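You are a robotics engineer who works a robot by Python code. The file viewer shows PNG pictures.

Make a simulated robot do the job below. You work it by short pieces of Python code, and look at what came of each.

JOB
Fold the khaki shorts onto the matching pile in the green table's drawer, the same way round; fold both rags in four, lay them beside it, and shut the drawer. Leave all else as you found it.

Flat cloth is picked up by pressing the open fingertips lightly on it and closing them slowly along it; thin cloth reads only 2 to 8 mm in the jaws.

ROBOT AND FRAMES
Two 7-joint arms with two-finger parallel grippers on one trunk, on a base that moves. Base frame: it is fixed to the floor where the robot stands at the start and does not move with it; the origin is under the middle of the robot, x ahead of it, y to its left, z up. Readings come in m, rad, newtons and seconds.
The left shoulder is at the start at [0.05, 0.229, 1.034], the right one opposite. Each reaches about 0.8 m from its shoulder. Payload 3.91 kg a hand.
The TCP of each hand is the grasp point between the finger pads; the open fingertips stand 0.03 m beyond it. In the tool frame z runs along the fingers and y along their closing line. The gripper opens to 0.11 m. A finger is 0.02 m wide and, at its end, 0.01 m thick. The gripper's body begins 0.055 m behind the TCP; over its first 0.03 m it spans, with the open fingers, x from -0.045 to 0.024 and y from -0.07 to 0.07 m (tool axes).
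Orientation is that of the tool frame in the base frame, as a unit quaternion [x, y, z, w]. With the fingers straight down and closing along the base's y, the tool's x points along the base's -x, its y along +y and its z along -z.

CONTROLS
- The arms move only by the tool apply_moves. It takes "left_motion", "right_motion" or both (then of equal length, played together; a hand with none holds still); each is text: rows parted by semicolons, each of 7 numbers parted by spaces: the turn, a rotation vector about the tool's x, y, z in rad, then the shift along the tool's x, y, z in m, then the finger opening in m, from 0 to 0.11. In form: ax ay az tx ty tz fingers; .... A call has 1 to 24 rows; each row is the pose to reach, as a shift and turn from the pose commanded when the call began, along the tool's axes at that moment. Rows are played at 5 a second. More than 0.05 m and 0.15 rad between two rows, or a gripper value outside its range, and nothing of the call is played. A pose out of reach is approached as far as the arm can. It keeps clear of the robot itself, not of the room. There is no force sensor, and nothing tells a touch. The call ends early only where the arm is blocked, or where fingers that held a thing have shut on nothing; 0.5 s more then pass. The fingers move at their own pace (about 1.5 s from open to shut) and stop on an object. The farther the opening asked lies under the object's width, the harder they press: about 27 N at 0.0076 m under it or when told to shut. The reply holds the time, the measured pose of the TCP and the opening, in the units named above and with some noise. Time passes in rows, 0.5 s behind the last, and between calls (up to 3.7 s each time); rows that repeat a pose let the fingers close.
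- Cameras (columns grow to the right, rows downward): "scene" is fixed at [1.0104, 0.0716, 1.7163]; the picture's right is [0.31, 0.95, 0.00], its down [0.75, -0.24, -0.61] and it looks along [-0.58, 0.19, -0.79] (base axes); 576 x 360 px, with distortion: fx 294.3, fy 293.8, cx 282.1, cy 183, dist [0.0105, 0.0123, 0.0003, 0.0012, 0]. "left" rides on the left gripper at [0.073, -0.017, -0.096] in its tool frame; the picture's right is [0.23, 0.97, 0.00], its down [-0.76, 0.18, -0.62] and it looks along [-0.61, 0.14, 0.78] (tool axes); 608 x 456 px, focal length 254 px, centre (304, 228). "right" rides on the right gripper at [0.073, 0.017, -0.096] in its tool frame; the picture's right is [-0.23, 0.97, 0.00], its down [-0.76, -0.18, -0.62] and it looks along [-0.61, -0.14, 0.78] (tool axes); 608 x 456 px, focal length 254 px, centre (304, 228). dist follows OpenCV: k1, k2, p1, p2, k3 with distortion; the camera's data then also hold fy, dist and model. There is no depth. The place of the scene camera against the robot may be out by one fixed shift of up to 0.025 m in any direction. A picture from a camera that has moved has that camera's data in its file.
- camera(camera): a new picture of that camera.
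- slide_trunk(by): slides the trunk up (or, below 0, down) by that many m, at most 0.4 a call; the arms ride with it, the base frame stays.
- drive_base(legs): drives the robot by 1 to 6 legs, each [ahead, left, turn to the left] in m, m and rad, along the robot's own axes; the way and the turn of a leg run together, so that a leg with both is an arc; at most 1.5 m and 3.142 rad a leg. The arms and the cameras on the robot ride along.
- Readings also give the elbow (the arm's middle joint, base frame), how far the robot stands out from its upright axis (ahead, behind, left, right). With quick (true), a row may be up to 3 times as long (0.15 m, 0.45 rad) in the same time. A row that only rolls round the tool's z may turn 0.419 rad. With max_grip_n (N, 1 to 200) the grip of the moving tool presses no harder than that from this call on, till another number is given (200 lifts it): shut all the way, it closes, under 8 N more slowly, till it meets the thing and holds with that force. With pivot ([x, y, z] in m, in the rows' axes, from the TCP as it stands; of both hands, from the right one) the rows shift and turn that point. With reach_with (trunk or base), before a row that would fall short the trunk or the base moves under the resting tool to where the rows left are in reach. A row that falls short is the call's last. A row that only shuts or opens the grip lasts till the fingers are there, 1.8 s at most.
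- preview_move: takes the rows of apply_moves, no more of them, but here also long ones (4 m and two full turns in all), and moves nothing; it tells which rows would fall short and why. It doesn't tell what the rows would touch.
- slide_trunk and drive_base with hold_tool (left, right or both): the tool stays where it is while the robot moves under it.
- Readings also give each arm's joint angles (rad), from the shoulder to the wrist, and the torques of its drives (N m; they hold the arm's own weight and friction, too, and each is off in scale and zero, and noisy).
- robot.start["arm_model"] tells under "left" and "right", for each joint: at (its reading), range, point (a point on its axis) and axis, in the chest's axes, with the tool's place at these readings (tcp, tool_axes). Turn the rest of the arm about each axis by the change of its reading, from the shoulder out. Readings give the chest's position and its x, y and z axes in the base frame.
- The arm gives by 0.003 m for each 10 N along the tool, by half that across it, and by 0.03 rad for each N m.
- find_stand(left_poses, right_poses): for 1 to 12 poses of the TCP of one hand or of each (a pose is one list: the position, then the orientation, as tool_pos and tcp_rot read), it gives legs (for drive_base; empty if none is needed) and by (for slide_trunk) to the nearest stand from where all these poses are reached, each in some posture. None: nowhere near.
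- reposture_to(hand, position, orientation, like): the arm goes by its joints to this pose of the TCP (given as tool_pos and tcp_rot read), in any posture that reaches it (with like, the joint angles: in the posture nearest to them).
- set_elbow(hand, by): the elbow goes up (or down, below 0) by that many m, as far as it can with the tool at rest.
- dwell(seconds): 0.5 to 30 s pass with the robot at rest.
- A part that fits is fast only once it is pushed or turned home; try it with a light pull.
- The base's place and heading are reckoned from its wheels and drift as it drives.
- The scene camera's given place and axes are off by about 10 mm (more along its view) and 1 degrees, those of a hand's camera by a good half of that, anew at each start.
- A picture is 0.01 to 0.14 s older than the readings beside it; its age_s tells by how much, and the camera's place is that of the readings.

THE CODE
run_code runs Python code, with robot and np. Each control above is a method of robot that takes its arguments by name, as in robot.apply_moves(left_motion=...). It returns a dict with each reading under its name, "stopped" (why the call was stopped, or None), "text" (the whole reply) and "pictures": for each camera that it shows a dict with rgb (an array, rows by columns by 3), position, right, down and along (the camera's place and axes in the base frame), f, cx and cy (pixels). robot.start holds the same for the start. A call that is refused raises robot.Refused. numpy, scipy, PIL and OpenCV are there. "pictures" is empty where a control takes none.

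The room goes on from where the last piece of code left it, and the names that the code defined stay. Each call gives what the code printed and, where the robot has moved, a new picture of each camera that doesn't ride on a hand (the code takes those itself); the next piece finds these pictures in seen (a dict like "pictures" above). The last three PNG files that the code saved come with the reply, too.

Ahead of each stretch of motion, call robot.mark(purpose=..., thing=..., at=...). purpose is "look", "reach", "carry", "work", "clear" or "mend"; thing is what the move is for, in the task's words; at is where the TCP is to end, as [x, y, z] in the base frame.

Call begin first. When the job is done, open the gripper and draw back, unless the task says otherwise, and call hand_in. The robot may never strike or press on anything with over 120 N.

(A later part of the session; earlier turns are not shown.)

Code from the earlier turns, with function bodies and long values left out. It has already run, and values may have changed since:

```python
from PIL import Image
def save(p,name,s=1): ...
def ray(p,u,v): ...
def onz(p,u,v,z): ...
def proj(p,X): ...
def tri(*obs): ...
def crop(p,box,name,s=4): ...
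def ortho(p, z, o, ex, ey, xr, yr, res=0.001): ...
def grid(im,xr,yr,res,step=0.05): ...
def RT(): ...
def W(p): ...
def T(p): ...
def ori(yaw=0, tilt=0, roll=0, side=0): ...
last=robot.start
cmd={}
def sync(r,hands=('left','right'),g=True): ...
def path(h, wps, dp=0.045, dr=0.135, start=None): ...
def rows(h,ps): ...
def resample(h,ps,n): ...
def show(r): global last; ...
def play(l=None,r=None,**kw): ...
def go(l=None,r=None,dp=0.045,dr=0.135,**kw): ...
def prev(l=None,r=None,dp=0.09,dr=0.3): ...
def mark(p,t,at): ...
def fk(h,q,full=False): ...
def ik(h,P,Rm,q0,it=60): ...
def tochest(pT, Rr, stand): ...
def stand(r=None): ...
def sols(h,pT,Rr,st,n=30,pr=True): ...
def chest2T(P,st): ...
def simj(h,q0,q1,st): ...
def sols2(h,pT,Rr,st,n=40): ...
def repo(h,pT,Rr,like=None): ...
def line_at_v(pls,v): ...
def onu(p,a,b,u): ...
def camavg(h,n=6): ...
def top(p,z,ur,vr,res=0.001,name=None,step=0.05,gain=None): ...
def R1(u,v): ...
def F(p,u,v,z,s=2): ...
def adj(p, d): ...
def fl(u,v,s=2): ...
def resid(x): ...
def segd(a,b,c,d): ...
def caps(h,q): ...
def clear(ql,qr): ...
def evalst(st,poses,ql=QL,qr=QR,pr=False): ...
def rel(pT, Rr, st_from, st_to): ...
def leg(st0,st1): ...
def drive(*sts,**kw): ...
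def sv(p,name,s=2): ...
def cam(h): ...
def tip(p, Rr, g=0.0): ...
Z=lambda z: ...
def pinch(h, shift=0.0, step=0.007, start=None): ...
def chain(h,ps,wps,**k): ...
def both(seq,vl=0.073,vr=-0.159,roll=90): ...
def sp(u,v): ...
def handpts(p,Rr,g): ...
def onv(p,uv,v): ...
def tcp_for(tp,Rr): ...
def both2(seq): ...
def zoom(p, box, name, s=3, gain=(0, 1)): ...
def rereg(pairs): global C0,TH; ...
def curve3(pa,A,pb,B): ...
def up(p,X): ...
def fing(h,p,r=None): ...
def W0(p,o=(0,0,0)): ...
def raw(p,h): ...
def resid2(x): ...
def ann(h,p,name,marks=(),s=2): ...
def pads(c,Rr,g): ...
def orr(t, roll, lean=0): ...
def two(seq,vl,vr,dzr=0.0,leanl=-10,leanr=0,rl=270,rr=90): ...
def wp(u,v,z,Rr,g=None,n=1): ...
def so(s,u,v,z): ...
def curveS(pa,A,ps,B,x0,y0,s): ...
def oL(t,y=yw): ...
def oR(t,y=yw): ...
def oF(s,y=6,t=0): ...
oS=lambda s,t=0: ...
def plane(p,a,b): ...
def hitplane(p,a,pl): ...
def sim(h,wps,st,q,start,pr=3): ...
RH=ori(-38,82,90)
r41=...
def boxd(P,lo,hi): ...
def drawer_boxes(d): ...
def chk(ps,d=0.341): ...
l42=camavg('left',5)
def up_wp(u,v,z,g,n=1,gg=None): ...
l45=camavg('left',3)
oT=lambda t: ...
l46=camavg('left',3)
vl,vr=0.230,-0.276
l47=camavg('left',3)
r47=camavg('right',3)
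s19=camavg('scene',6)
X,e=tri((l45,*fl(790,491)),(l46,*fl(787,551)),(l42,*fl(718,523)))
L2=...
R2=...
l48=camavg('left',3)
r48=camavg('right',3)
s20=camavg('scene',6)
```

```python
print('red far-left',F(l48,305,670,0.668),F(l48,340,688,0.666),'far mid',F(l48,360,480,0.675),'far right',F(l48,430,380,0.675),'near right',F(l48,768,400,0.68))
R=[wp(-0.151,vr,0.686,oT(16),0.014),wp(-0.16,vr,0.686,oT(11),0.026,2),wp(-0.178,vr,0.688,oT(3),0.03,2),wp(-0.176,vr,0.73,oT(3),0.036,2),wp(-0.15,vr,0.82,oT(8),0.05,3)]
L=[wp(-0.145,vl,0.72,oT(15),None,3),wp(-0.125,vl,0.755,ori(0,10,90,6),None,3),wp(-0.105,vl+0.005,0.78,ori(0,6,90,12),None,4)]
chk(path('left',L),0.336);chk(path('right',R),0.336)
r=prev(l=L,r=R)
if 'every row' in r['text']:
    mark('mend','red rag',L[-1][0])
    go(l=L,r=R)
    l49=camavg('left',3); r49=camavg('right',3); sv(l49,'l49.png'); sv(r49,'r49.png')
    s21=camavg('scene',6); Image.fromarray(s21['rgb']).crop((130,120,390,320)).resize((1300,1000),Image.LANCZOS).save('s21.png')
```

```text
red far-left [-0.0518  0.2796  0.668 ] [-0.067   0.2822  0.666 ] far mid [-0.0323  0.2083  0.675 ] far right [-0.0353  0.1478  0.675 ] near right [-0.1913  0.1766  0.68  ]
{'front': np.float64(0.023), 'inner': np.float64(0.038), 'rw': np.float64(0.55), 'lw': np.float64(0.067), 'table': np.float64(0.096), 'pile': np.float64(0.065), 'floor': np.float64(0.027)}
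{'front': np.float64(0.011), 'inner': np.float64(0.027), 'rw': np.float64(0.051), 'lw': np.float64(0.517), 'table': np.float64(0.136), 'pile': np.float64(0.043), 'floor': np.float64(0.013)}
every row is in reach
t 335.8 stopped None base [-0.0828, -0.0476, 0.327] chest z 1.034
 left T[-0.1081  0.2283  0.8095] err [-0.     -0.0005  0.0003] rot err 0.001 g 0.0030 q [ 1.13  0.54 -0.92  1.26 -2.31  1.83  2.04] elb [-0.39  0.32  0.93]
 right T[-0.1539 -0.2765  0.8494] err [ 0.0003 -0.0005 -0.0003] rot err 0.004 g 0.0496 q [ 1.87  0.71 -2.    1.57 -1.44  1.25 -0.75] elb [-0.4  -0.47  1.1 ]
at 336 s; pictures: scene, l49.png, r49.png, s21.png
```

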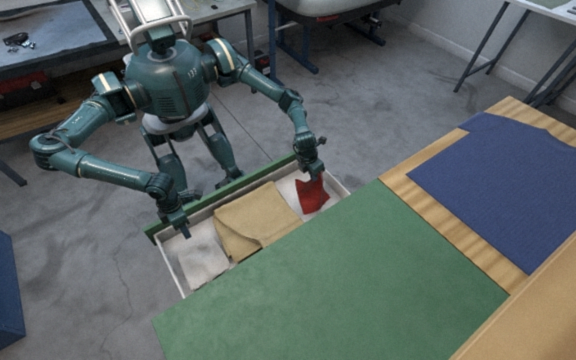

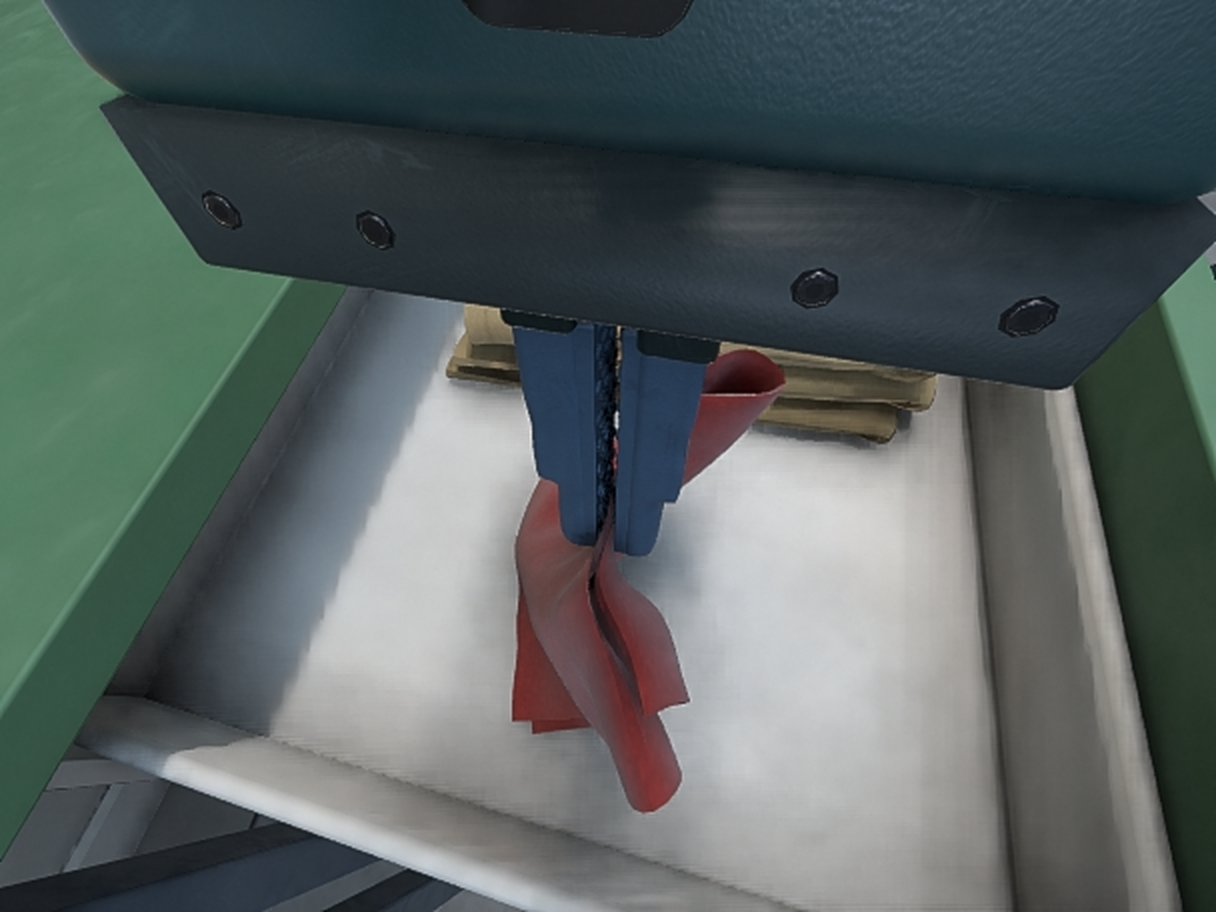

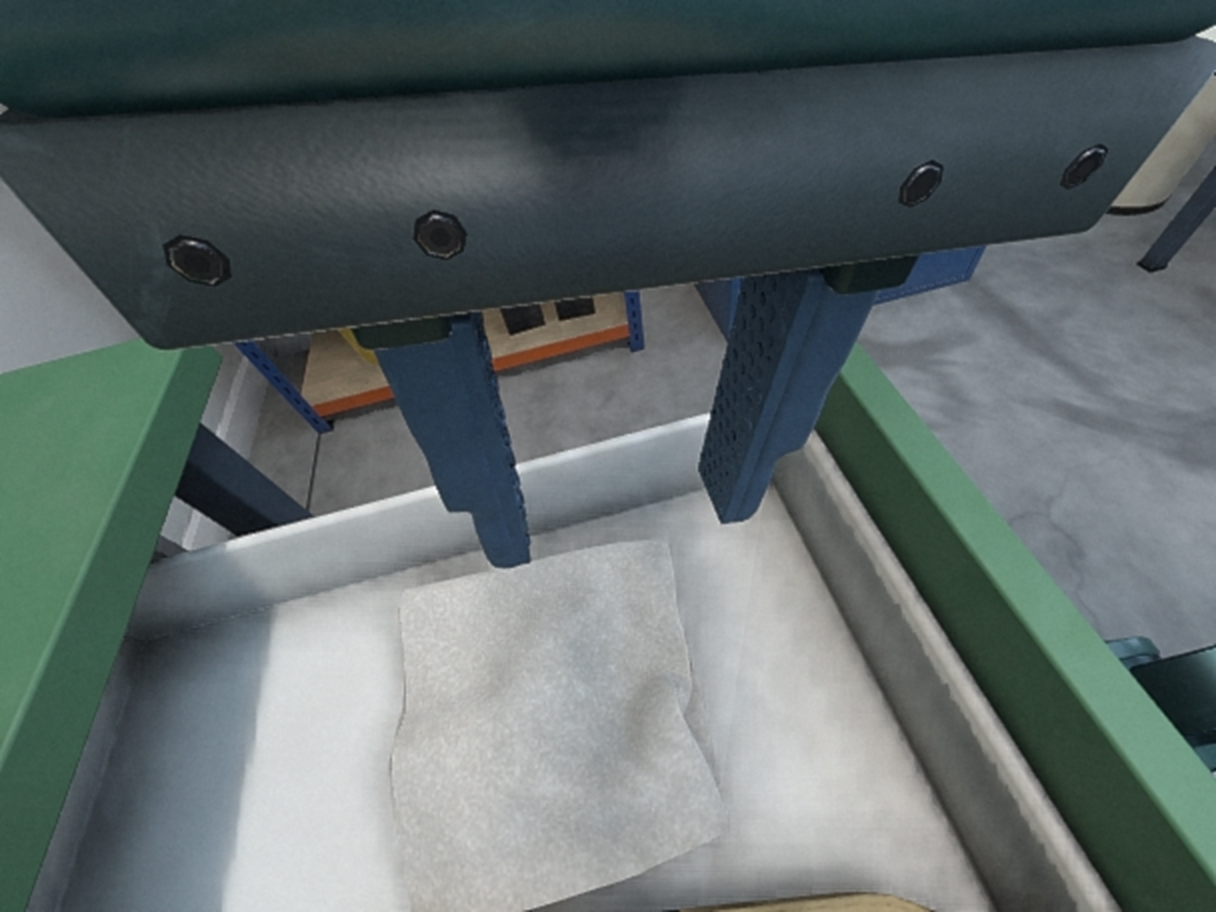

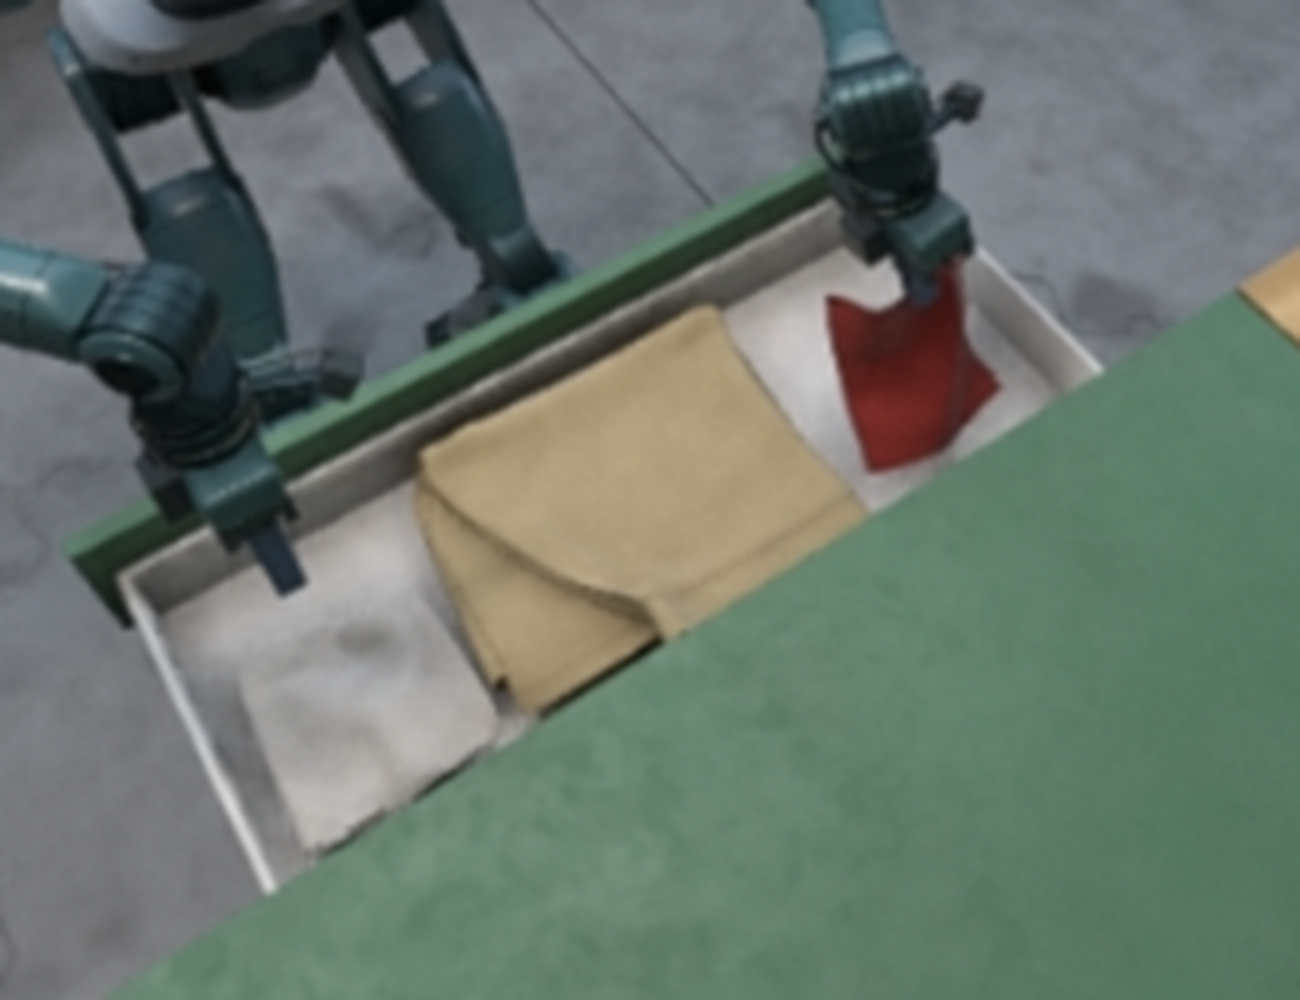

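```python
print('far-left',F(l49,513,719,0.668),F(l49,533,732,0.666),'front wall',F(l49,968,420,0.665),F(l49,1010,880,0.665),'left wall',F(l49,280,738,0.665),F(l49,700,895,0.665))
L=[wp(-0.135,0.232,0.778,ori(6,6,90,14),None,2),wp(-0.168,0.228,0.757,ori(12,5,90,14),None,2),wp(-0.192,0.225,0.727,ori(12,2,90,10),None,2),wp(-0.199,0.224,0.70,ori(6,0,90,3),None,3)]
chk(path('left',L),0.338)
r=prev(l=L+[wp(-0.21,0.224,0.70,ori(4,-2,90,0),0.03)])
if 'every row' in r['text']:
    mark('carry','red rag',L[-1][0])
    go(l=L)
    l50=camavg('left',3); sv(l50,'l50.png')
    s22=camavg('scene',6); top(s22,0.675,(-0.3,0.02),(0.05,0.42),0.0004,'s22.png')
```

```text
far-left [-0.058   0.2968  0.668 ] [-0.068   0.2998  0.666 ] front wall [-0.2555  0.1088  0.665 ] [-0.2541  0.3054  0.665 ] left wall [0.0516 0.3298 0.665 ] [-0.1472  0.3376  0.665 ]
{'front': np.float64(0.018), 'inner': np.float64(0.034), 'rw': np.float64(0.523), 'lw': np.float64(0.089), 'table': np.float64(0.104), 'pile': np.float64(0.068), 'floor': np.float64(0.031)}
every row is in reach
t 338.4 stopped None base [-0.0827, -0.0476, 0.327] chest z 1.034
 left T[-0.1986  0.2225  0.7301] err [0.0002 0.     0.0001] rot err 0.006 g 0.0030 q [ 0.95  0.78 -1.03  1.57 -2.03  1.67  2.32] elb [-0.45  0.38  0.91]
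 right T[-0.154  -0.2765  0.8491] err [ 0.0002 -0.0005 -0.0006] rot err 0.005 g 0.0496 q [ 1.87  0.71 -2.    1.57 -1.44  1.25 -0.75] elb [-0.4  -0.47  1.1 ]
at 338 s; pictures: scene, l50.png, s22.png
```

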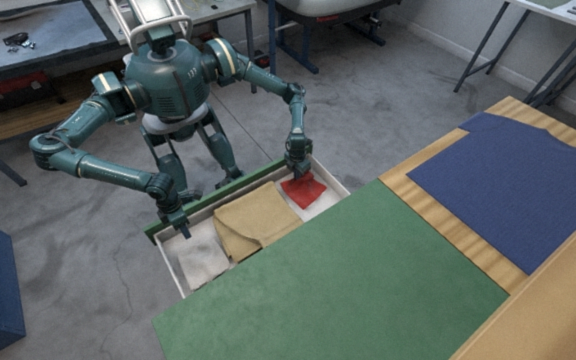

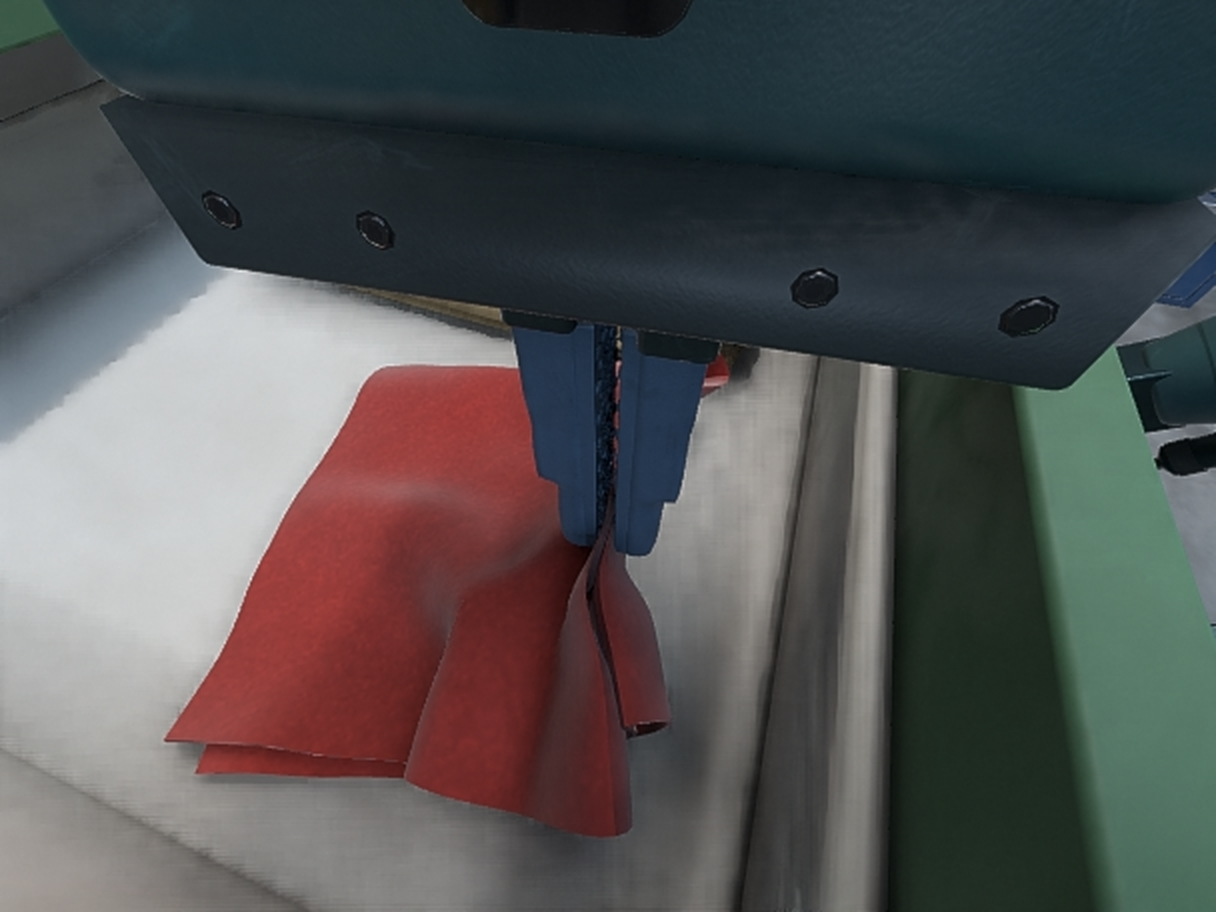

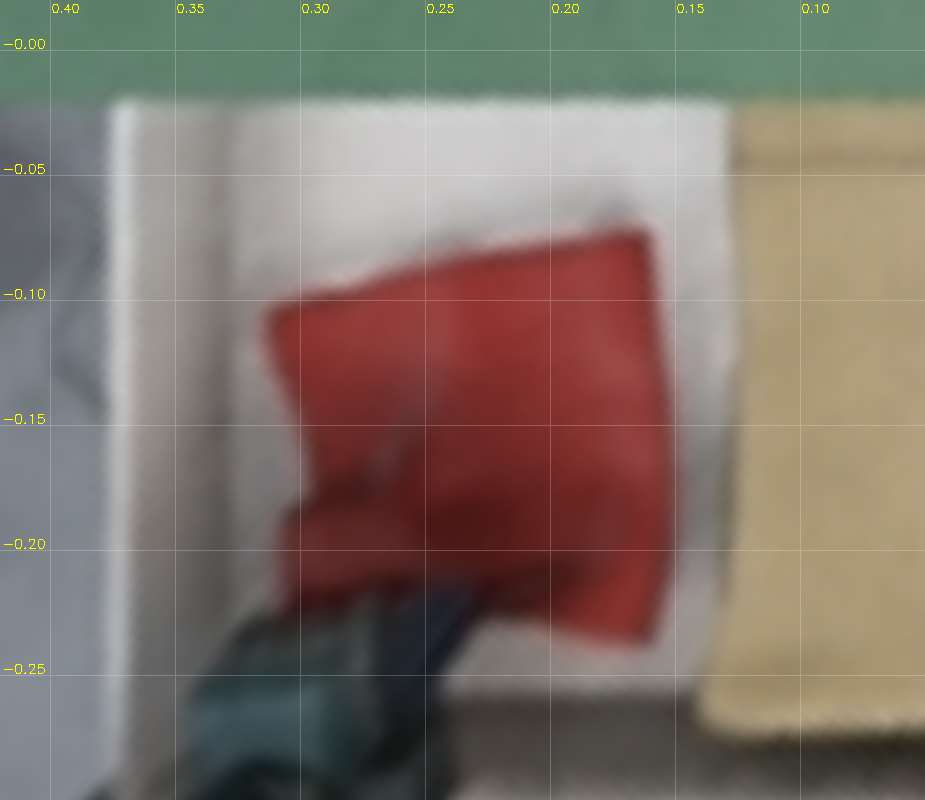

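```python
Rq=ori(9,-3,90,0)
L=[wp(-0.202,0.224,0.691,Rq,None,2),wp(-0.206,0.224,0.691,Rq,0.012,1),wp(-0.213,0.224,0.692,Rq,0.024,2),wp(-0.214,0.224,0.735,ori(6,0,90,0),0.026,3),wp(-0.19,0.215,0.80,ori(0,14,90,0),0.04,2)]
chk(path('left',L),0.338)
r=prev(l=L)
if 'every row' in r['text']:
    mark('clear','red rag',L[-1][0])
    go(l=L)
    l51=camavg('left',3); sv(l51,'l51.png')
    s23=camavg('scene',8); top(s23,0.675,(-0.3,0.02),(-0.42,0.42),0.0007,'s23.png')
```

```text
{'front': np.float64(0.015), 'inner': np.float64(0.008), 'rw': np.float64(0.537), 'lw': np.float64(0.073), 'table': np.float64(0.149), 'pile': np.float64(0.066), 'floor': np.float64(0.022)}
every row is in reach
t 341.0 stopped None base [-0.0827, -0.0476, 0.327] chest z 1.034
 left T[-0.1974  0.2152  0.8294] err [-0.0002  0.0002  0.0003] rot err 0.004 g 0.0396 q [ 1.02  0.91 -0.92  1.84 -2.02  1.66  2.32] elb [-0.46  0.41  0.94]
 right T[-0.1539 -0.2763  0.849 ] err [ 0.0003 -0.0003 -0.0007] rot err 0.005 g 0.0496 q [ 1.87  0.71 -2.    1.57 -1.44  1.25 -0.75] elb [-0.4  -0.47  1.1 ]
at 341 s; pictures: scene, l51.png, s23.png
```

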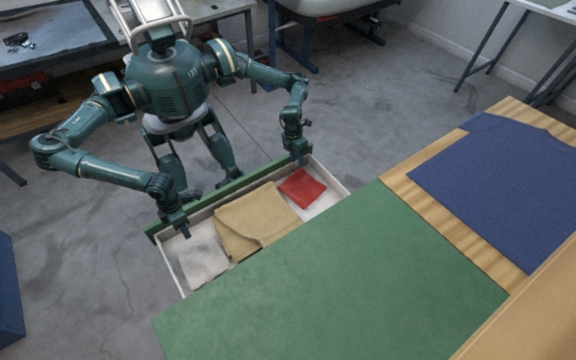

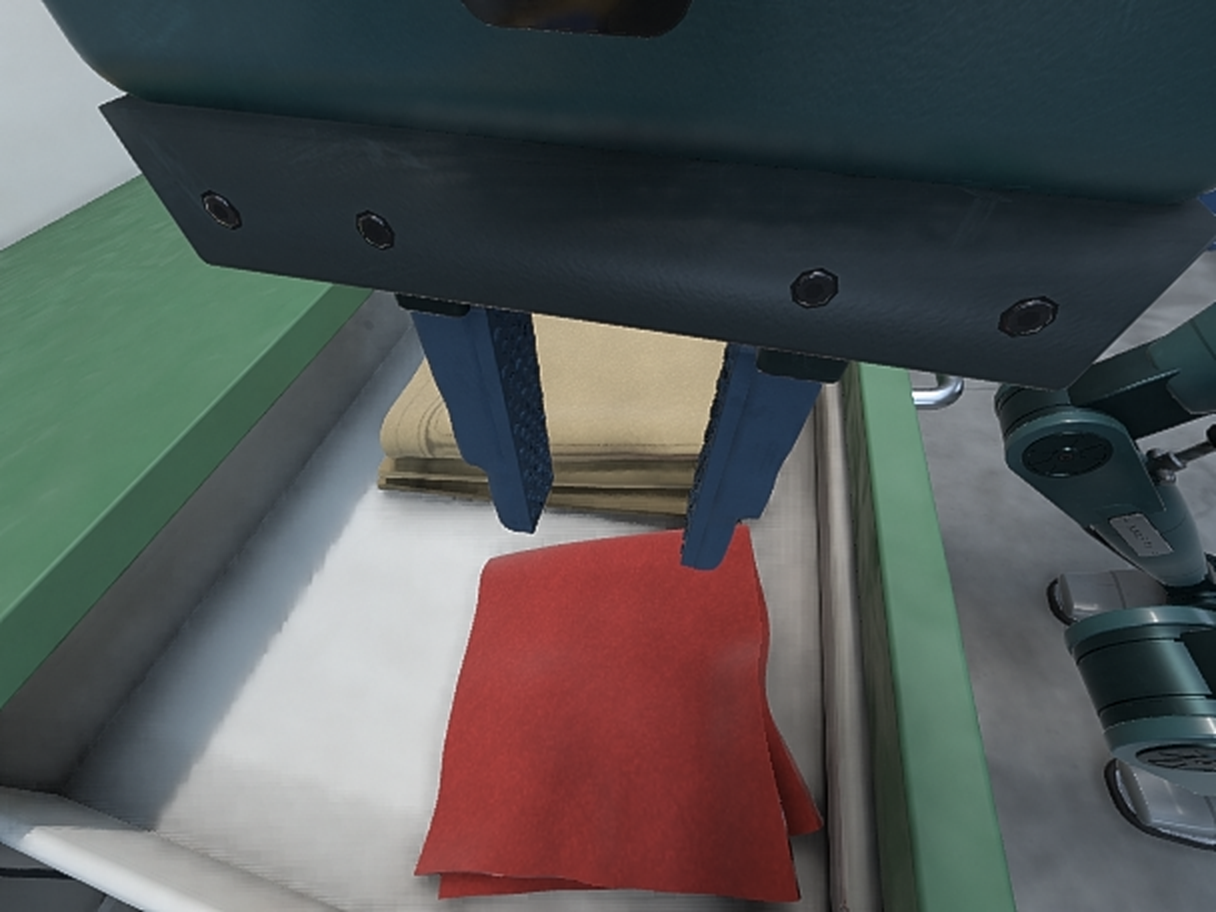

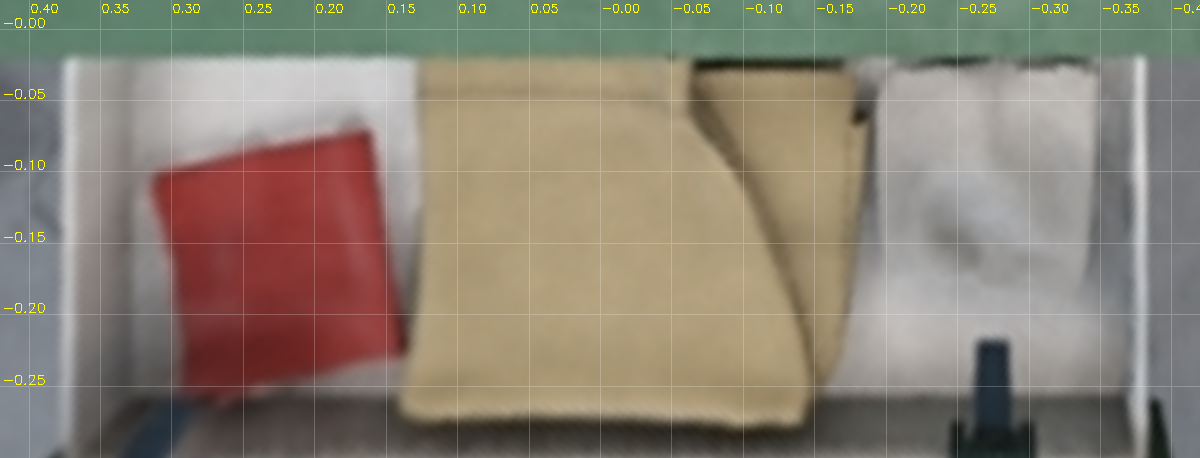

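```python
r52=camavg('right',12); s24=camavg('scene',24)
zoom(r52,(340,500,900,912),'a.png',2,(110,2.6))
im=top(s24,0.675,(-0.26,0.0),(-0.40,-0.12),0.0003,'b.png',0.05,gain=(110,2.8))
top(r52,0.672,(-0.26,0.02),(-0.40,-0.15),0.0003,'c.png',0.05,gain=(110,2.6))
```

```text
at 341 s; pictures: a.png, b.png, c.png
```

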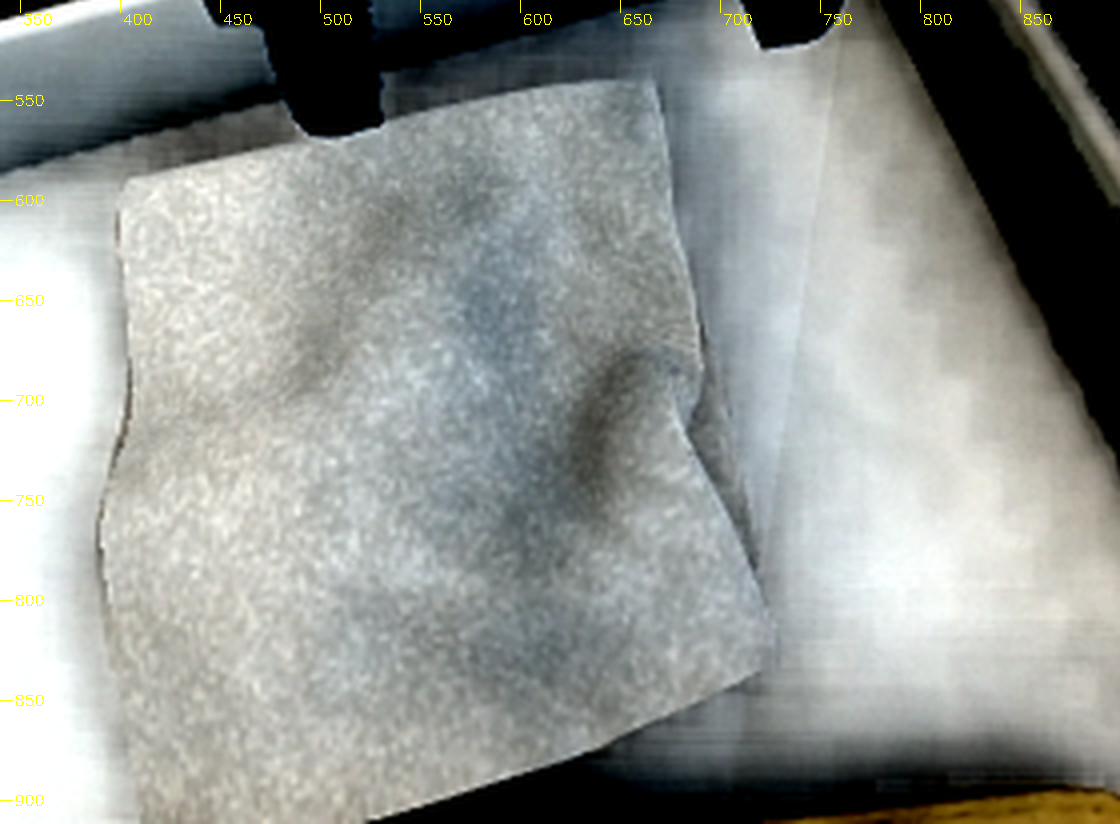

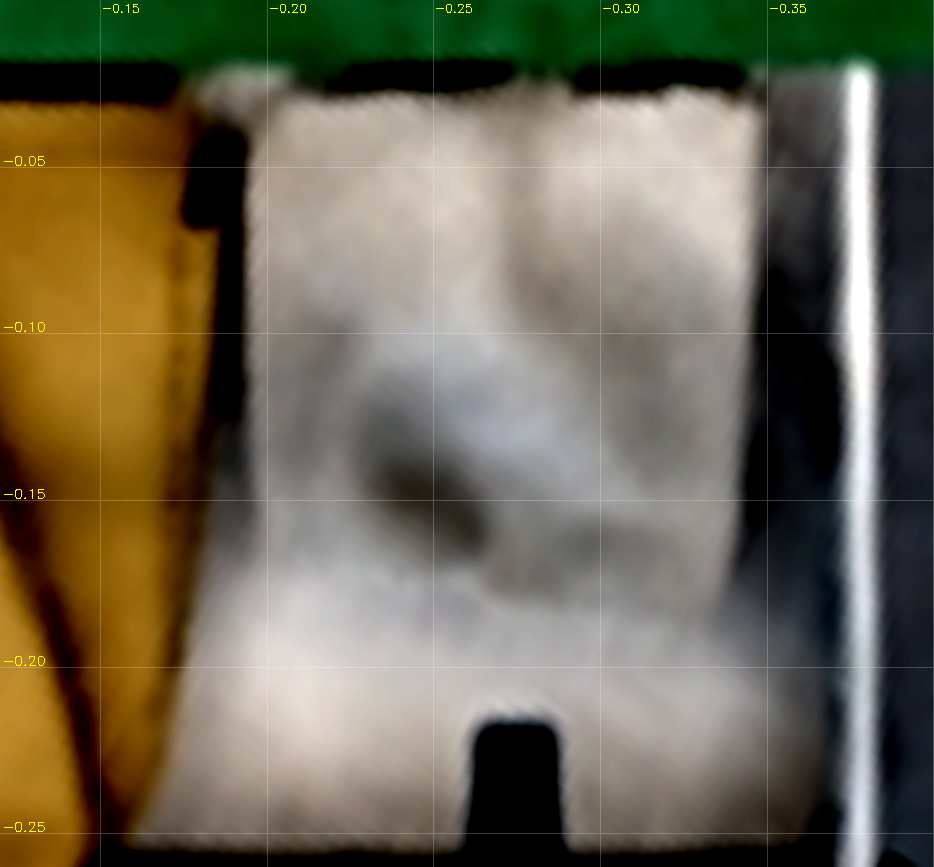

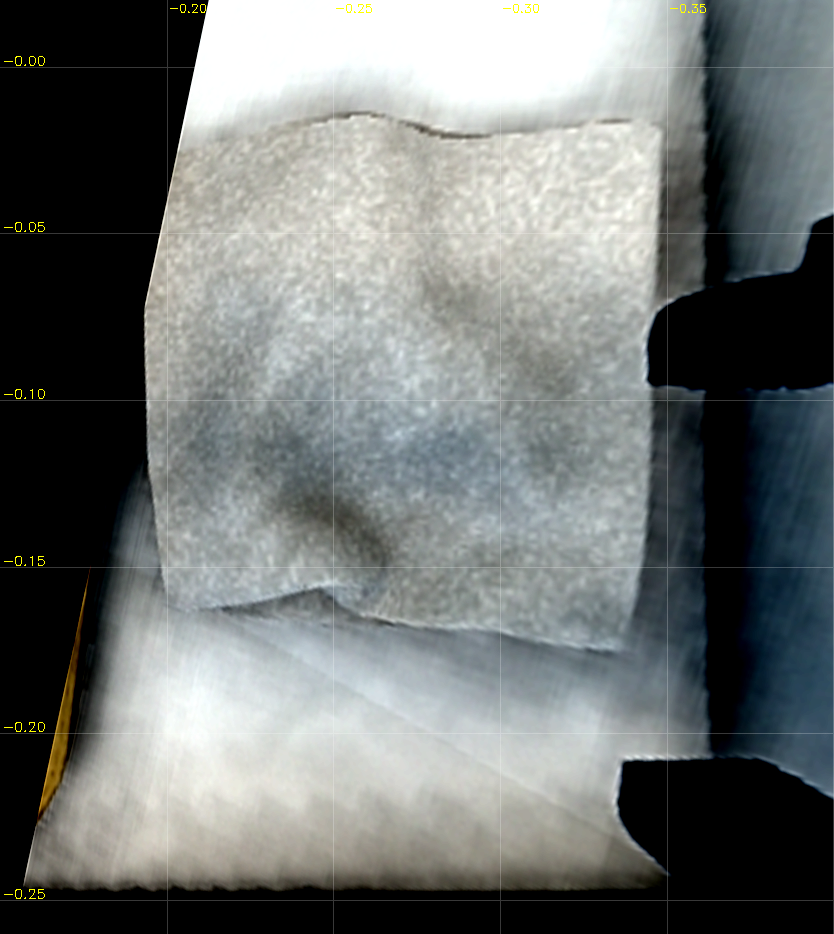

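```python
L=[((-0.235,0.19,0.865),ori(-25,42,90),0.05),((-0.30,0.16,0.86),ori(-45,68,90),0.05),((-0.36,0.115,0.795),ori(-48,76,90),0.05),((-0.375,0.035,0.705),RH,0.05)]
R=[((-0.27,-0.21,0.87),ori(0,28,90),0.06)]
chk(path('left',L),0.341);chk(path('right',R),0.341)
r=prev(l=L+[((-0.326,-0.008,0.697),RH,0.05),((0.027,-0.008,0.697),RH,0.05)],r=R,dp=0.08,dr=0.25)
if 'every row' in r['text']:
    mark('reach','drawer',(-0.326,-0.008,0.697))
    go(l=L,r=R)
    l53=camavg('left',3); ann('left',l53,'l53.png',[(-0.327,v,0.697) for v in (-0.09,-0.05,-0.008,0.03,0.064)])
    r53=camavg('right',12); sv(r53,'r53.png')
```

```text
{'front': np.float64(0.034), 'inner': np.float64(0.074), 'rw': np.float64(0.381), 'lw': np.float64(0.128), 'table': np.float64(0.195), 'pile': np.float64(0.086), 'floor': np.float64(0.062)}
{'front': np.float64(0.057), 'inner': np.float64(0.098), 'rw': np.float64(0.139), 'lw': np.float64(0.495), 'table': np.float64(0.183), 'pile': np.float64(0.093), 'floor': np.float64(0.15)}
left hand would fall short: row 7, 8, 9, 10, 11 (row 7: the arm can't take that pose from this posture; short by 0.045 m and 0.07 rad; another posture of the arm reaches the last pose; with reach_with the robot looks for a place from which the rows are in reach)
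at 341 s; pictures: scene
```

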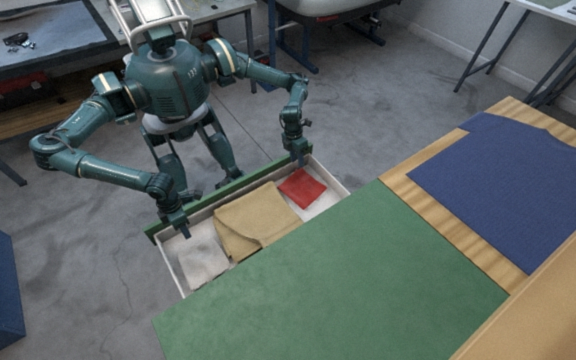

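```python
cands={
'a':[((-0.32,0.17,0.85),ori(-12,28,90),0.05),((-0.375,0.10,0.765),ori(-28,52,90),0.05),((-0.378,0.035,0.705),RH,0.05)],
'b':[((-0.33,0.14,0.84),ori(-12,22,90),0.05),((-0.385,0.06,0.74),ori(-28,45,90),0.05),((-0.378,0.035,0.705),RH,0.05)],
}
for k,L in cands.items():
    print(k);chk(path('left',L),0.341)
    r=prev(l=L+[((-0.326,-0.008,0.697),RH,0.05),((0.027,-0.008,0.697),RH,0.05)],dp=0.07,dr=0.2)
    q=np.array(last['left_joint angles'])
    o=sim('left',L,stand(),q,cmd['left'])
    for x in o[::2]: print(x[0].round(3),x[1].round(2),round(x[2],4))
```

```text
a
{'front': np.float64(0.033), 'inner': np.float64(0.074), 'rw': np.float64(0.382), 'lw': np.float64(0.143), 'table': np.float64(0.228), 'pile': np.float64(0.092), 'floor': np.float64(0.065)}
left hand would fall short: row 3, 4, 5, 6, 7, 8, 9 (row 3: joint 4 at its end (1 is at the shoulder); short by 0.03 m and 0.122 rad; another posture of the arm reaches the last pose; with reach_with the robot looks for a place from which the rows are in reach)
[-0.238  0.2    0.836] [ 0.96  1.   -0.9   2.07 -2.03  1.61  2.38] 0.0
[-0.32  0.17  0.85] [ 0.84  1.18 -0.86  2.48 -2.11  1.5   2.51] 0.0
[-0.348  0.135  0.808] [ 0.83  1.24 -1.2   2.49 -2.5   1.1   2.56] 0.0314
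[-0.375  0.1    0.765] [-0.4   0.65 -0.28  2.49 -2.84  0.93  1.79] 0.0274
[-0.376  0.074  0.741] [-0.61  0.44 -0.22  2.45 -2.77  0.64  1.42] 0.0
[-0.377  0.048  0.717] [-0.58  0.52 -0.36  2.26 -2.69  0.2   1.32] 0.0001
b
{'front': np.float64(0.031), 'inner': np.float64(0.071), 'rw': np.float64(0.382), 'lw': np.float64(0.145), 'table': np.float64(0.221), 'pile': np.float64(0.085), 'floor': np.float64(0.065)}
left hand would fall short: row 4, 5, 6, 7, 8, 9, 10, 11, 12, 13 (row 4: joint 4 at its end (1 is at the shoulder); short by 0.021 m and 0.07 rad; another posture of the arm reaches the last pose; with reach_with the robot looks for a place from which the rows are in reach)
[-0.23   0.196  0.832] [ 0.98  0.95 -0.91  2.   -2.02  1.65  2.38] 0.0
[-0.297  0.159  0.837] [ 0.92  1.01 -0.91  2.31 -2.05  1.65  2.51] 0.0
[-0.344  0.12   0.815] [ 0.85  1.02 -1.04  2.49 -2.27  1.53  2.59] 0.0092
[-0.371  0.08   0.765] [ 0.74  1.   -1.36  2.49 -2.81  1.25  2.66] 0.0247
[-0.384  0.055  0.733] [-0.61 -0.13 -0.13  2.49 -2.84  1.11  0.98] 0.0028
[-0.381  0.045  0.719] [-0.68  0.05 -0.13  2.36 -2.45  0.68  0.78] 0.0002
[-0.378  0.035  0.705] [-0.5   0.59 -0.49  2.15 -1.75 -0.03  0.39] 0.0002
at 341 s; pictures: scene
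```

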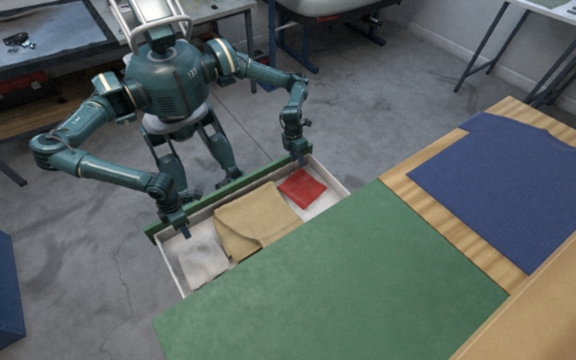

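```python
vp=-0.02
def oP(t,y=-22): return ori(y,t,90)
fo=-0.287
LA=[wp(-0.275,0.08,0.81,oP(20,-12),0.012),wp(-0.318,0.005,0.79,oP(28,-20),0.0),wp(-0.314,vp,0.735,oP(35),0.0,2)]
LB=[wp(-0.297,vp,0.732,oP(36),0.0,1),wp(-0.19,vp,0.730,oP(52),0.0,4),wp(-0.06,vp,0.728,oP(68),0.0,4),wp(0.035,vp,0.728,oP(72),0.0,3)]
LC=[wp(0.056,vp,0.728,oP(72),0.0,3)]
LD=[wp(-0.02,vp+0.02,0.745,oP(70),0.03),wp(-0.18,0.14,0.84,oP(50,-10),0.07)]
chk(path('left',LA),0.341)
chk(path('left',LA+LB+LC)[-3:],0.0)
r=prev(l=LA+LB+LC,dp=0.07,dr=0.2)
o=sim('left',LA+LB+LC+LD,stand(),np.array(last['left_joint angles']),cmd['left'])
for x in o[::2]: print(x[0].round(3),x[1].round(2),round(x[2],4))
```

```text
{'front': np.float64(0.016), 'inner': np.float64(0.04), 'rw': np.float64(0.329), 'lw': np.float64(0.158), 'table': np.float64(0.215), 'pile': np.float64(0.061), 'floor': np.float64(0.069)}
{'front': np.float64(0.0), 'inner': np.float64(0.015), 'rw': np.float64(0.335), 'lw': np.float64(0.239), 'table': np.float64(0.011), 'pile': np.float64(0.036), 'floor': np.float64(0.05)}
left hand would fall short: row 12, 13, 14, 15, 16, 17, 18, 19, 20, 21, 22 (row 12: joint 5, 7 at its end (1 is at the shoulder); short by 0.016 m and 0.052 rad; another posture of the arm reaches the last pose; with reach_with the robot looks for a place from which the rows are in reach)
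[-0.219  0.182  0.831] [ 1.01  0.89 -0.93  1.96 -2.04  1.68  2.39] 0.0
[-0.263  0.115  0.836] [ 1.    0.8  -0.98  2.16 -2.1   1.73  2.53] 0.0
[-0.308  0.046  0.827] [ 0.98  0.66 -1.1   2.31 -2.26  1.76  2.66] 0.0
[-0.331 -0.002  0.788] [ 0.9   0.57 -1.28  2.35 -2.57  1.66  2.71] 0.0
[-0.313 -0.013  0.756] [ 0.85  0.57 -1.36  2.27 -2.74  1.52  2.69] 0.0
[-0.263 -0.012  0.752] [ 0.89  0.61 -1.39  2.15 -2.84  1.31  2.7 ] 0.0001
[-0.212 -0.011  0.748] [ 1.26  0.6  -1.76  2.   -2.84  1.05  2.98] 0.0148
[-0.149 -0.01   0.744] [ 1.32  0.55 -1.79  1.78 -2.84  0.85  2.98] 0.037
[-0.086 -0.01   0.739] [ 1.34  0.46 -1.8   1.5  -2.84  0.63  2.98] 0.06
[-0.023 -0.009  0.738] [ 1.33  0.33 -1.81  1.16 -2.84  0.42  2.98] 0.056
[ 0.016 -0.009  0.737] [ 1.31  0.21 -1.82  0.88 -2.84  0.26  2.98] 0.0503
[ 0.03  -0.009  0.737] [ 1.29  0.15 -1.83  0.74 -2.84  0.19  2.98] 0.0451
[-0.046  0.011  0.755] [ 1.37  0.46 -1.81  1.37 -2.84  0.5   2.98] 0.0544
[-0.098  0.055  0.79 ] [ 1.39  0.69 -1.77  1.74 -2.84  0.73  2.98] 0.0254
[-0.15   0.1    0.825] [ 1.42  0.89 -1.75  2.03 -2.79  0.91  2.97] 0.0
[-0.203  0.144  0.859] [ 1.56  1.07 -1.76  2.24 -2.54  1.04  2.87] 0.0
at 341 s; pictures: scene
```

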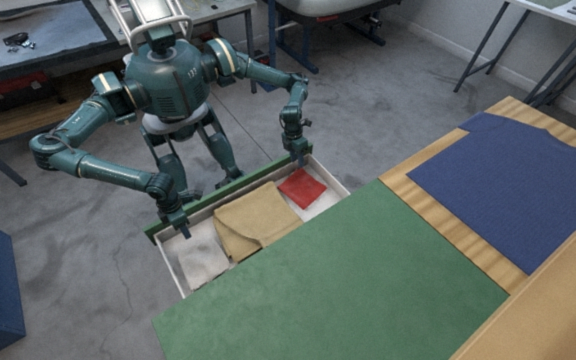

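```python
def plan(h,vp,y0,y1,t1=68):
    s=1 if h=='right' else -1
    o=lambda t,y:ori(s*y,t,90)
    A=[wp(-0.275,vp-s*0.10,0.815,o(20,y0*0.55),0.012),wp(-0.322,vp-s*0.025,0.79,o(28,y0*0.9),0.0),wp(-0.318,vp,0.735,o(35,y0),0.0,2)]
    B=[wp(-0.297,vp,0.732,o(36,y0),0.0,1),wp(-0.19,vp,0.730,o(50,(y0+y1)/2),0.0,4),wp(-0.06,vp,0.728,o(t1-4,y1),0.0,4),wp(0.035,vp,0.728,o(t1,y1),0.0,3)]
    C=[wp(0.056,vp,0.728,o(t1,y1),0.0,3)]
    return A,B,C
for h,vp,y0,y1 in [('left',-0.02,42,40),('right',-0.04,38,36),('right',-0.04,30,30)]:
    A,B,C=plan(h,vp,y0,y1);print(h,vp,y0,y1)
    chk(path(h,A),0.341);chk(path(h,A+B+C)[-3:],0.0)
    r=prev(**{h[0]:A+B+C},dp=0.07,dr=0.2)
    o=sim(h,A+B+C,stand(),np.array(last[h+'_joint angles']),cmd[h])
    for x in o[::4]+o[-1:]: print(x[0].round(3),x[1].round(2),round(x[2],4))
```

```text
left -0.02 42 40
{'front': np.float64(0.018), 'inner': np.float64(0.042), 'rw': np.float64(0.337), 'lw': np.float64(0.157), 'table': np.float64(0.214), 'pile': np.float64(0.063), 'floor': np.float64(0.068)}
{'front': np.float64(0.0), 'inner': np.float64(0.013), 'rw': np.float64(0.336), 'lw': np.float64(0.2), 'table': np.float64(0.003), 'pile': np.float64(0.034), 'floor': np.float64(0.051)}
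every row is in reach
[-0.219  0.182  0.833] [ 1.01  0.89 -0.93  1.95 -2.02  1.67  2.34] 0.0
[-0.301  0.061  0.834] [ 0.98  0.75 -1.03  2.29 -2.13  1.66  2.39] 0.0
[-0.331 -0.008  0.76 ] [ 0.77  0.69 -1.24  2.32 -2.56  1.33  2.29] 0.0
[-0.233 -0.006  0.751] [ 0.78  0.7  -1.18  2.04 -2.58  0.96  2.15] 0.0
[-0.112 -0.003  0.743] [ 0.83  0.58 -1.17  1.59 -2.51  0.51  1.96] 0.0
[ 0.014 -0.002  0.739] [ 1.4   0.24 -2.16  0.86 -1.81 -0.23  2.06] 0.0
[ 0.035 -0.002  0.739] [ 1.41  0.12 -2.36  0.66 -1.92 -0.34  2.38] 0.0001
right -0.04 38 36
{'front': np.float64(0.018), 'inner': np.float64(0.042), 'rw': np.float64(0.138), 'lw': np.float64(0.364), 'table': np.float64(0.175), 'pile': np.float64(0.064), 'floor': np.float64(0.069)}
{'front': np.float64(0.0), 'inner': np.float64(0.013), 'rw': np.float64(0.233), 'lw': np.float64(0.364), 'table': np.float64(0.009), 'pile': np.float64(0.034), 'floor': np.float64(0.051)}
every row is in reach
[-0.18  -0.25   0.848] [ 1.89  0.72 -2.    1.73 -1.5   1.21 -0.66] 0.0
[-0.285 -0.144  0.843] [ 1.93  0.61 -1.99  2.18 -1.8   1.11 -0.3 ] 0.0
[-0.333 -0.062  0.788] [ 1.74  0.39 -2.05  2.27 -2.33  1.05 -0.03] 0.0
[-0.26  -0.052  0.753] [ 1.6   0.42 -2.11  2.06 -2.68  0.88 -0.03] 0.0
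[-0.145 -0.055  0.745] [ 1.07  0.51 -1.52  1.7  -2.84  0.69 -0.55] 0.0001
[-0.019 -0.056  0.74 ] [ 1.03  0.29 -1.36  1.09 -2.68  0.27 -0.89] 0.0002
[ 0.033 -0.056  0.739] [ 1.24  0.11 -1.78  0.66 -2.35 -0.03 -0.82] 0.0001
[ 0.033 -0.056  0.739] [ 1.24  0.11 -1.78  0.66 -2.35 -0.03 -0.82] 0.0001
right -0.04 30 30
{'front': np.float64(0.019), 'inner': np.float64(0.043), 'rw': np.float64(0.138), 'lw': np.float64(0.352), 'table': np.float64(0.175), 'pile': np.float64(0.064), 'floor': np.float64(0.07)}
{'front': np.float64(0.0), 'inner': np.float64(0.014), 'rw': np.float64(0.246), 'lw': np.float64(0.363), 'table': np.float64(0.009), 'pile': np.float64(0.035), 'floor': np.float64(0.051)}
right hand would fall short: row 13, 14, 15, 16, 17, 18, 19 (row 13: joint 5 at its end (1 is at the shoulder); short by 0.013 m and 0.035 rad; another posture of the arm reaches the last pose; with reach_with the robot looks for a place from which the rows are in reach)
[-0.18  -0.249  0.848] [ 1.89  0.72 -2.01  1.73 -1.51  1.21 -0.64] 0.0
[-0.285 -0.143  0.843] [ 1.93  0.59 -2.    2.18 -1.8   1.13 -0.21] 0.0
[-0.334 -0.06   0.788] [ 1.76  0.32 -2.06  2.26 -2.32  1.13  0.14] 0.0
[-0.261 -0.05   0.753] [ 1.63  0.34 -2.14  2.06 -2.68  0.99  0.16] 0.0
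[-0.147 -0.052  0.745] [ 0.8   0.46 -1.17  1.71 -2.84  0.89 -0.79] 0.0256
[-0.021 -0.054  0.74 ] [ 0.63 -0.02 -0.5   1.13 -2.77  0.54 -1.68] 0.0001
[ 0.032 -0.054  0.739] [ 0.85 -0.05 -0.58  0.74 -2.48  0.35 -1.86] 0.0
[ 0.032 -0.054  0.739] [ 0.85 -0.05 -0.58  0.74 -2.48  0.35 -1.86] 0.0
at 341 s; pictures: scene
```

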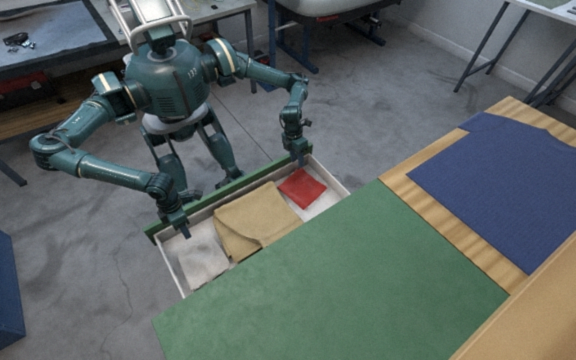

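```python
RH2=ori(-42,80,90)
tail=lambda Rr:[((-0.326,-0.008,0.697),Rr,0.045),((0.027,-0.008,0.697),RH,0.045)]
cands={
'a':[((-0.285,0.09,0.85),ori(-28,28,90),0.045),((-0.355,0.025,0.80),ori(-45,45,90),0.045),((-0.375,0.025,0.735),ori(-48,68,90),0.045),((-0.362,0.025,0.703),ori(-46,80,90),0.045)],
'b':[((-0.285,0.12,0.86),ori(-38,42,90),0.045),((-0.355,0.06,0.81),ori(-55,62,90),0.045),((-0.372,0.035,0.735),ori(-52,76,90),0.045),((-0.362,0.025,0.703),ori(-46,80,90),0.045)],
}
for k,L in cands.items():
    print(k);ps=path('left',L);chk(ps,0.341);print('bar',min(boxd(handpts(*x),(-0.334,-0.097,0.69),(-0.287,0.07,0.704)) for x in ps).round(3))
    r=prev(l=L+tail(RH2),dp=0.06,dr=0.2)
    o=sim('left',L+tail(RH2),stand(),np.array(last['left_joint angles']),cmd['left'])
    for x in o[::3]+o[-1:]: print(x[0].round(3),x[1].round(2),round(x[2],4))
```

```text
a
{'front': np.float64(0.035), 'inner': np.float64(0.064), 'rw': np.float64(0.364), 'lw': np.float64(0.15), 'table': np.float64(0.206), 'pile': np.float64(0.073), 'floor': np.float64(0.051)}
bar 0.012
left hand would fall short: row 6 (row 6: joint 4 at its end (1 is at the shoulder); short by 0.013 m and 0.052 rad; another posture of the arm reaches the last pose; with reach_with the robot looks for a place from which the rows are in reach)
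[-0.215  0.19   0.833] [ 1.    0.92 -0.92  1.95 -2.02  1.64  2.32] 0.0
[-0.267  0.115  0.846] [ 0.96  0.9  -0.94  2.24 -2.09  1.57  2.31] 0.0
[-0.32   0.057  0.825] [ 0.81  0.91 -1.02  2.45 -2.33  1.35  2.28] 0.0
[-0.362  0.025  0.778] [ 0.49  0.99 -1.14  2.49 -2.84  0.89  2.26] 0.0035
[-0.368  0.025  0.719] [-0.3   0.76 -0.6   2.24 -2.83  0.22  1.65] 0.0001
[-0.326 -0.008  0.697] [-0.23  0.52 -0.62  2.03 -2.84  0.13  1.53] 0.0
[-0.194 -0.008  0.697] [ 0.22  0.48 -0.76  1.68 -2.68  0.1   1.61] 0.0
[-0.061 -0.008  0.697] [ 0.72  0.39 -1.13  1.12 -2.5  -0.13  1.77] 0.0002
[ 0.027 -0.008  0.697] [ 1.04  0.01 -1.62  0.24 -2.51 -0.54  2.29] 0.0001
b
{'front': np.float64(0.035), 'inner': np.float64(0.064), 'rw': np.float64(0.366), 'lw': np.float64(0.141), 'table': np.float64(0.201), 'pile': np.float64(0.079), 'floor': np.float64(0.051)}
bar 0.015
every row is in reach
[-0.21   0.201  0.834] [ 0.99  0.95 -0.9   1.94 -2.02  1.6   2.29] 0.0
[-0.247  0.161  0.847] [ 0.88  1.06 -0.86  2.2  -2.04  1.37  2.18] 0.0
[-0.285  0.12   0.86 ] [ 0.78  1.17 -0.84  2.39 -2.09  1.1   2.04] 0.0
[-0.338  0.075  0.822] [ 0.47  1.26 -0.9   2.49 -2.41  0.59  1.99] 0.0
[-0.372  0.035  0.735] [-0.2   0.93 -0.68  2.25 -2.84  0.11  1.78] 0.0
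[-0.326 -0.008  0.697] [-0.23  0.52 -0.62  2.03 -2.84  0.13  1.53] 0.0
[-0.194 -0.008  0.697] [ 0.22  0.48 -0.76  1.68 -2.68  0.1   1.61] 0.0
[-0.061 -0.008  0.697] [ 0.72  0.39 -1.13  1.12 -2.5  -0.13  1.77] 0.0002
[ 0.027 -0.008  0.697] [ 1.04  0.01 -1.62  0.24 -2.52 -0.54  2.29] 0.0001
at 341 s; pictures: scene
```

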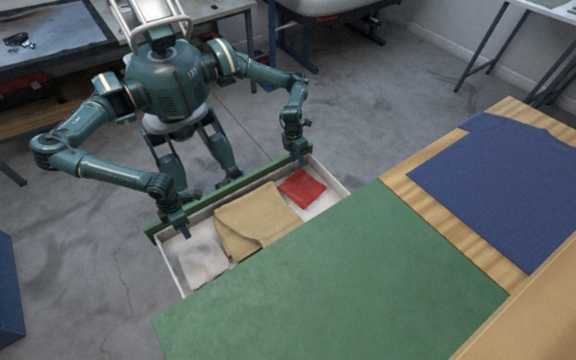

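```python
L=cands['b'][:2]+[((-0.373,0.045,0.735),ori(-50,77,90),0.045),((-0.367,0.045,0.703),RH,0.045)]
R=[((-0.28,-0.235,0.88),ori(0,28,90),0.06)]
ps=path('left',L);print('bar',min(boxd(handpts(*x),(-0.334,-0.097,0.69),(-0.287,0.07,0.704)) for x in ps).round(3))
r=prev(l=L+[((-0.326,0.014,0.697),RH,0.045),((0.027,0.014,0.697),RH,0.045)],r=R,dp=0.06,dr=0.2)
if 'every row' in r['text']:
    mark('reach','drawer',(-0.326,0.014,0.697))
    go(l=L,r=R)
    l53=camavg('left',3); ann('left',l53,'l53.png',[(-0.327,v,0.697) for v in (-0.09,-0.05,-0.008,0.03,0.064)])
    r53=camavg('right',12); sv(r53,'r53.png')
```

```text
bar 0.011
every row is in reach
t 345.0 stopped None base [-0.0827, -0.0476, 0.327] chest z 1.035
 left T[-0.3676  0.0451  0.7036] err [-0.0006  0.0001  0.0006] rot err 0.007 g 0.0455 q [-0.48  0.61 -0.47  2.13 -2.88 -0.02  1.57] elb [-0.75  0.34  0.8 ]
 right T[-0.2789 -0.2348  0.8796] err [ 0.0011  0.0002 -0.0004] rot err 0.002 g 0.0588 q [ 2.05  0.89 -2.04  2.34 -1.92  1.24 -0.06] elb [-0.45 -0.52  1.12]
at 345 s; pictures: scene, l53.png, r53.png
```

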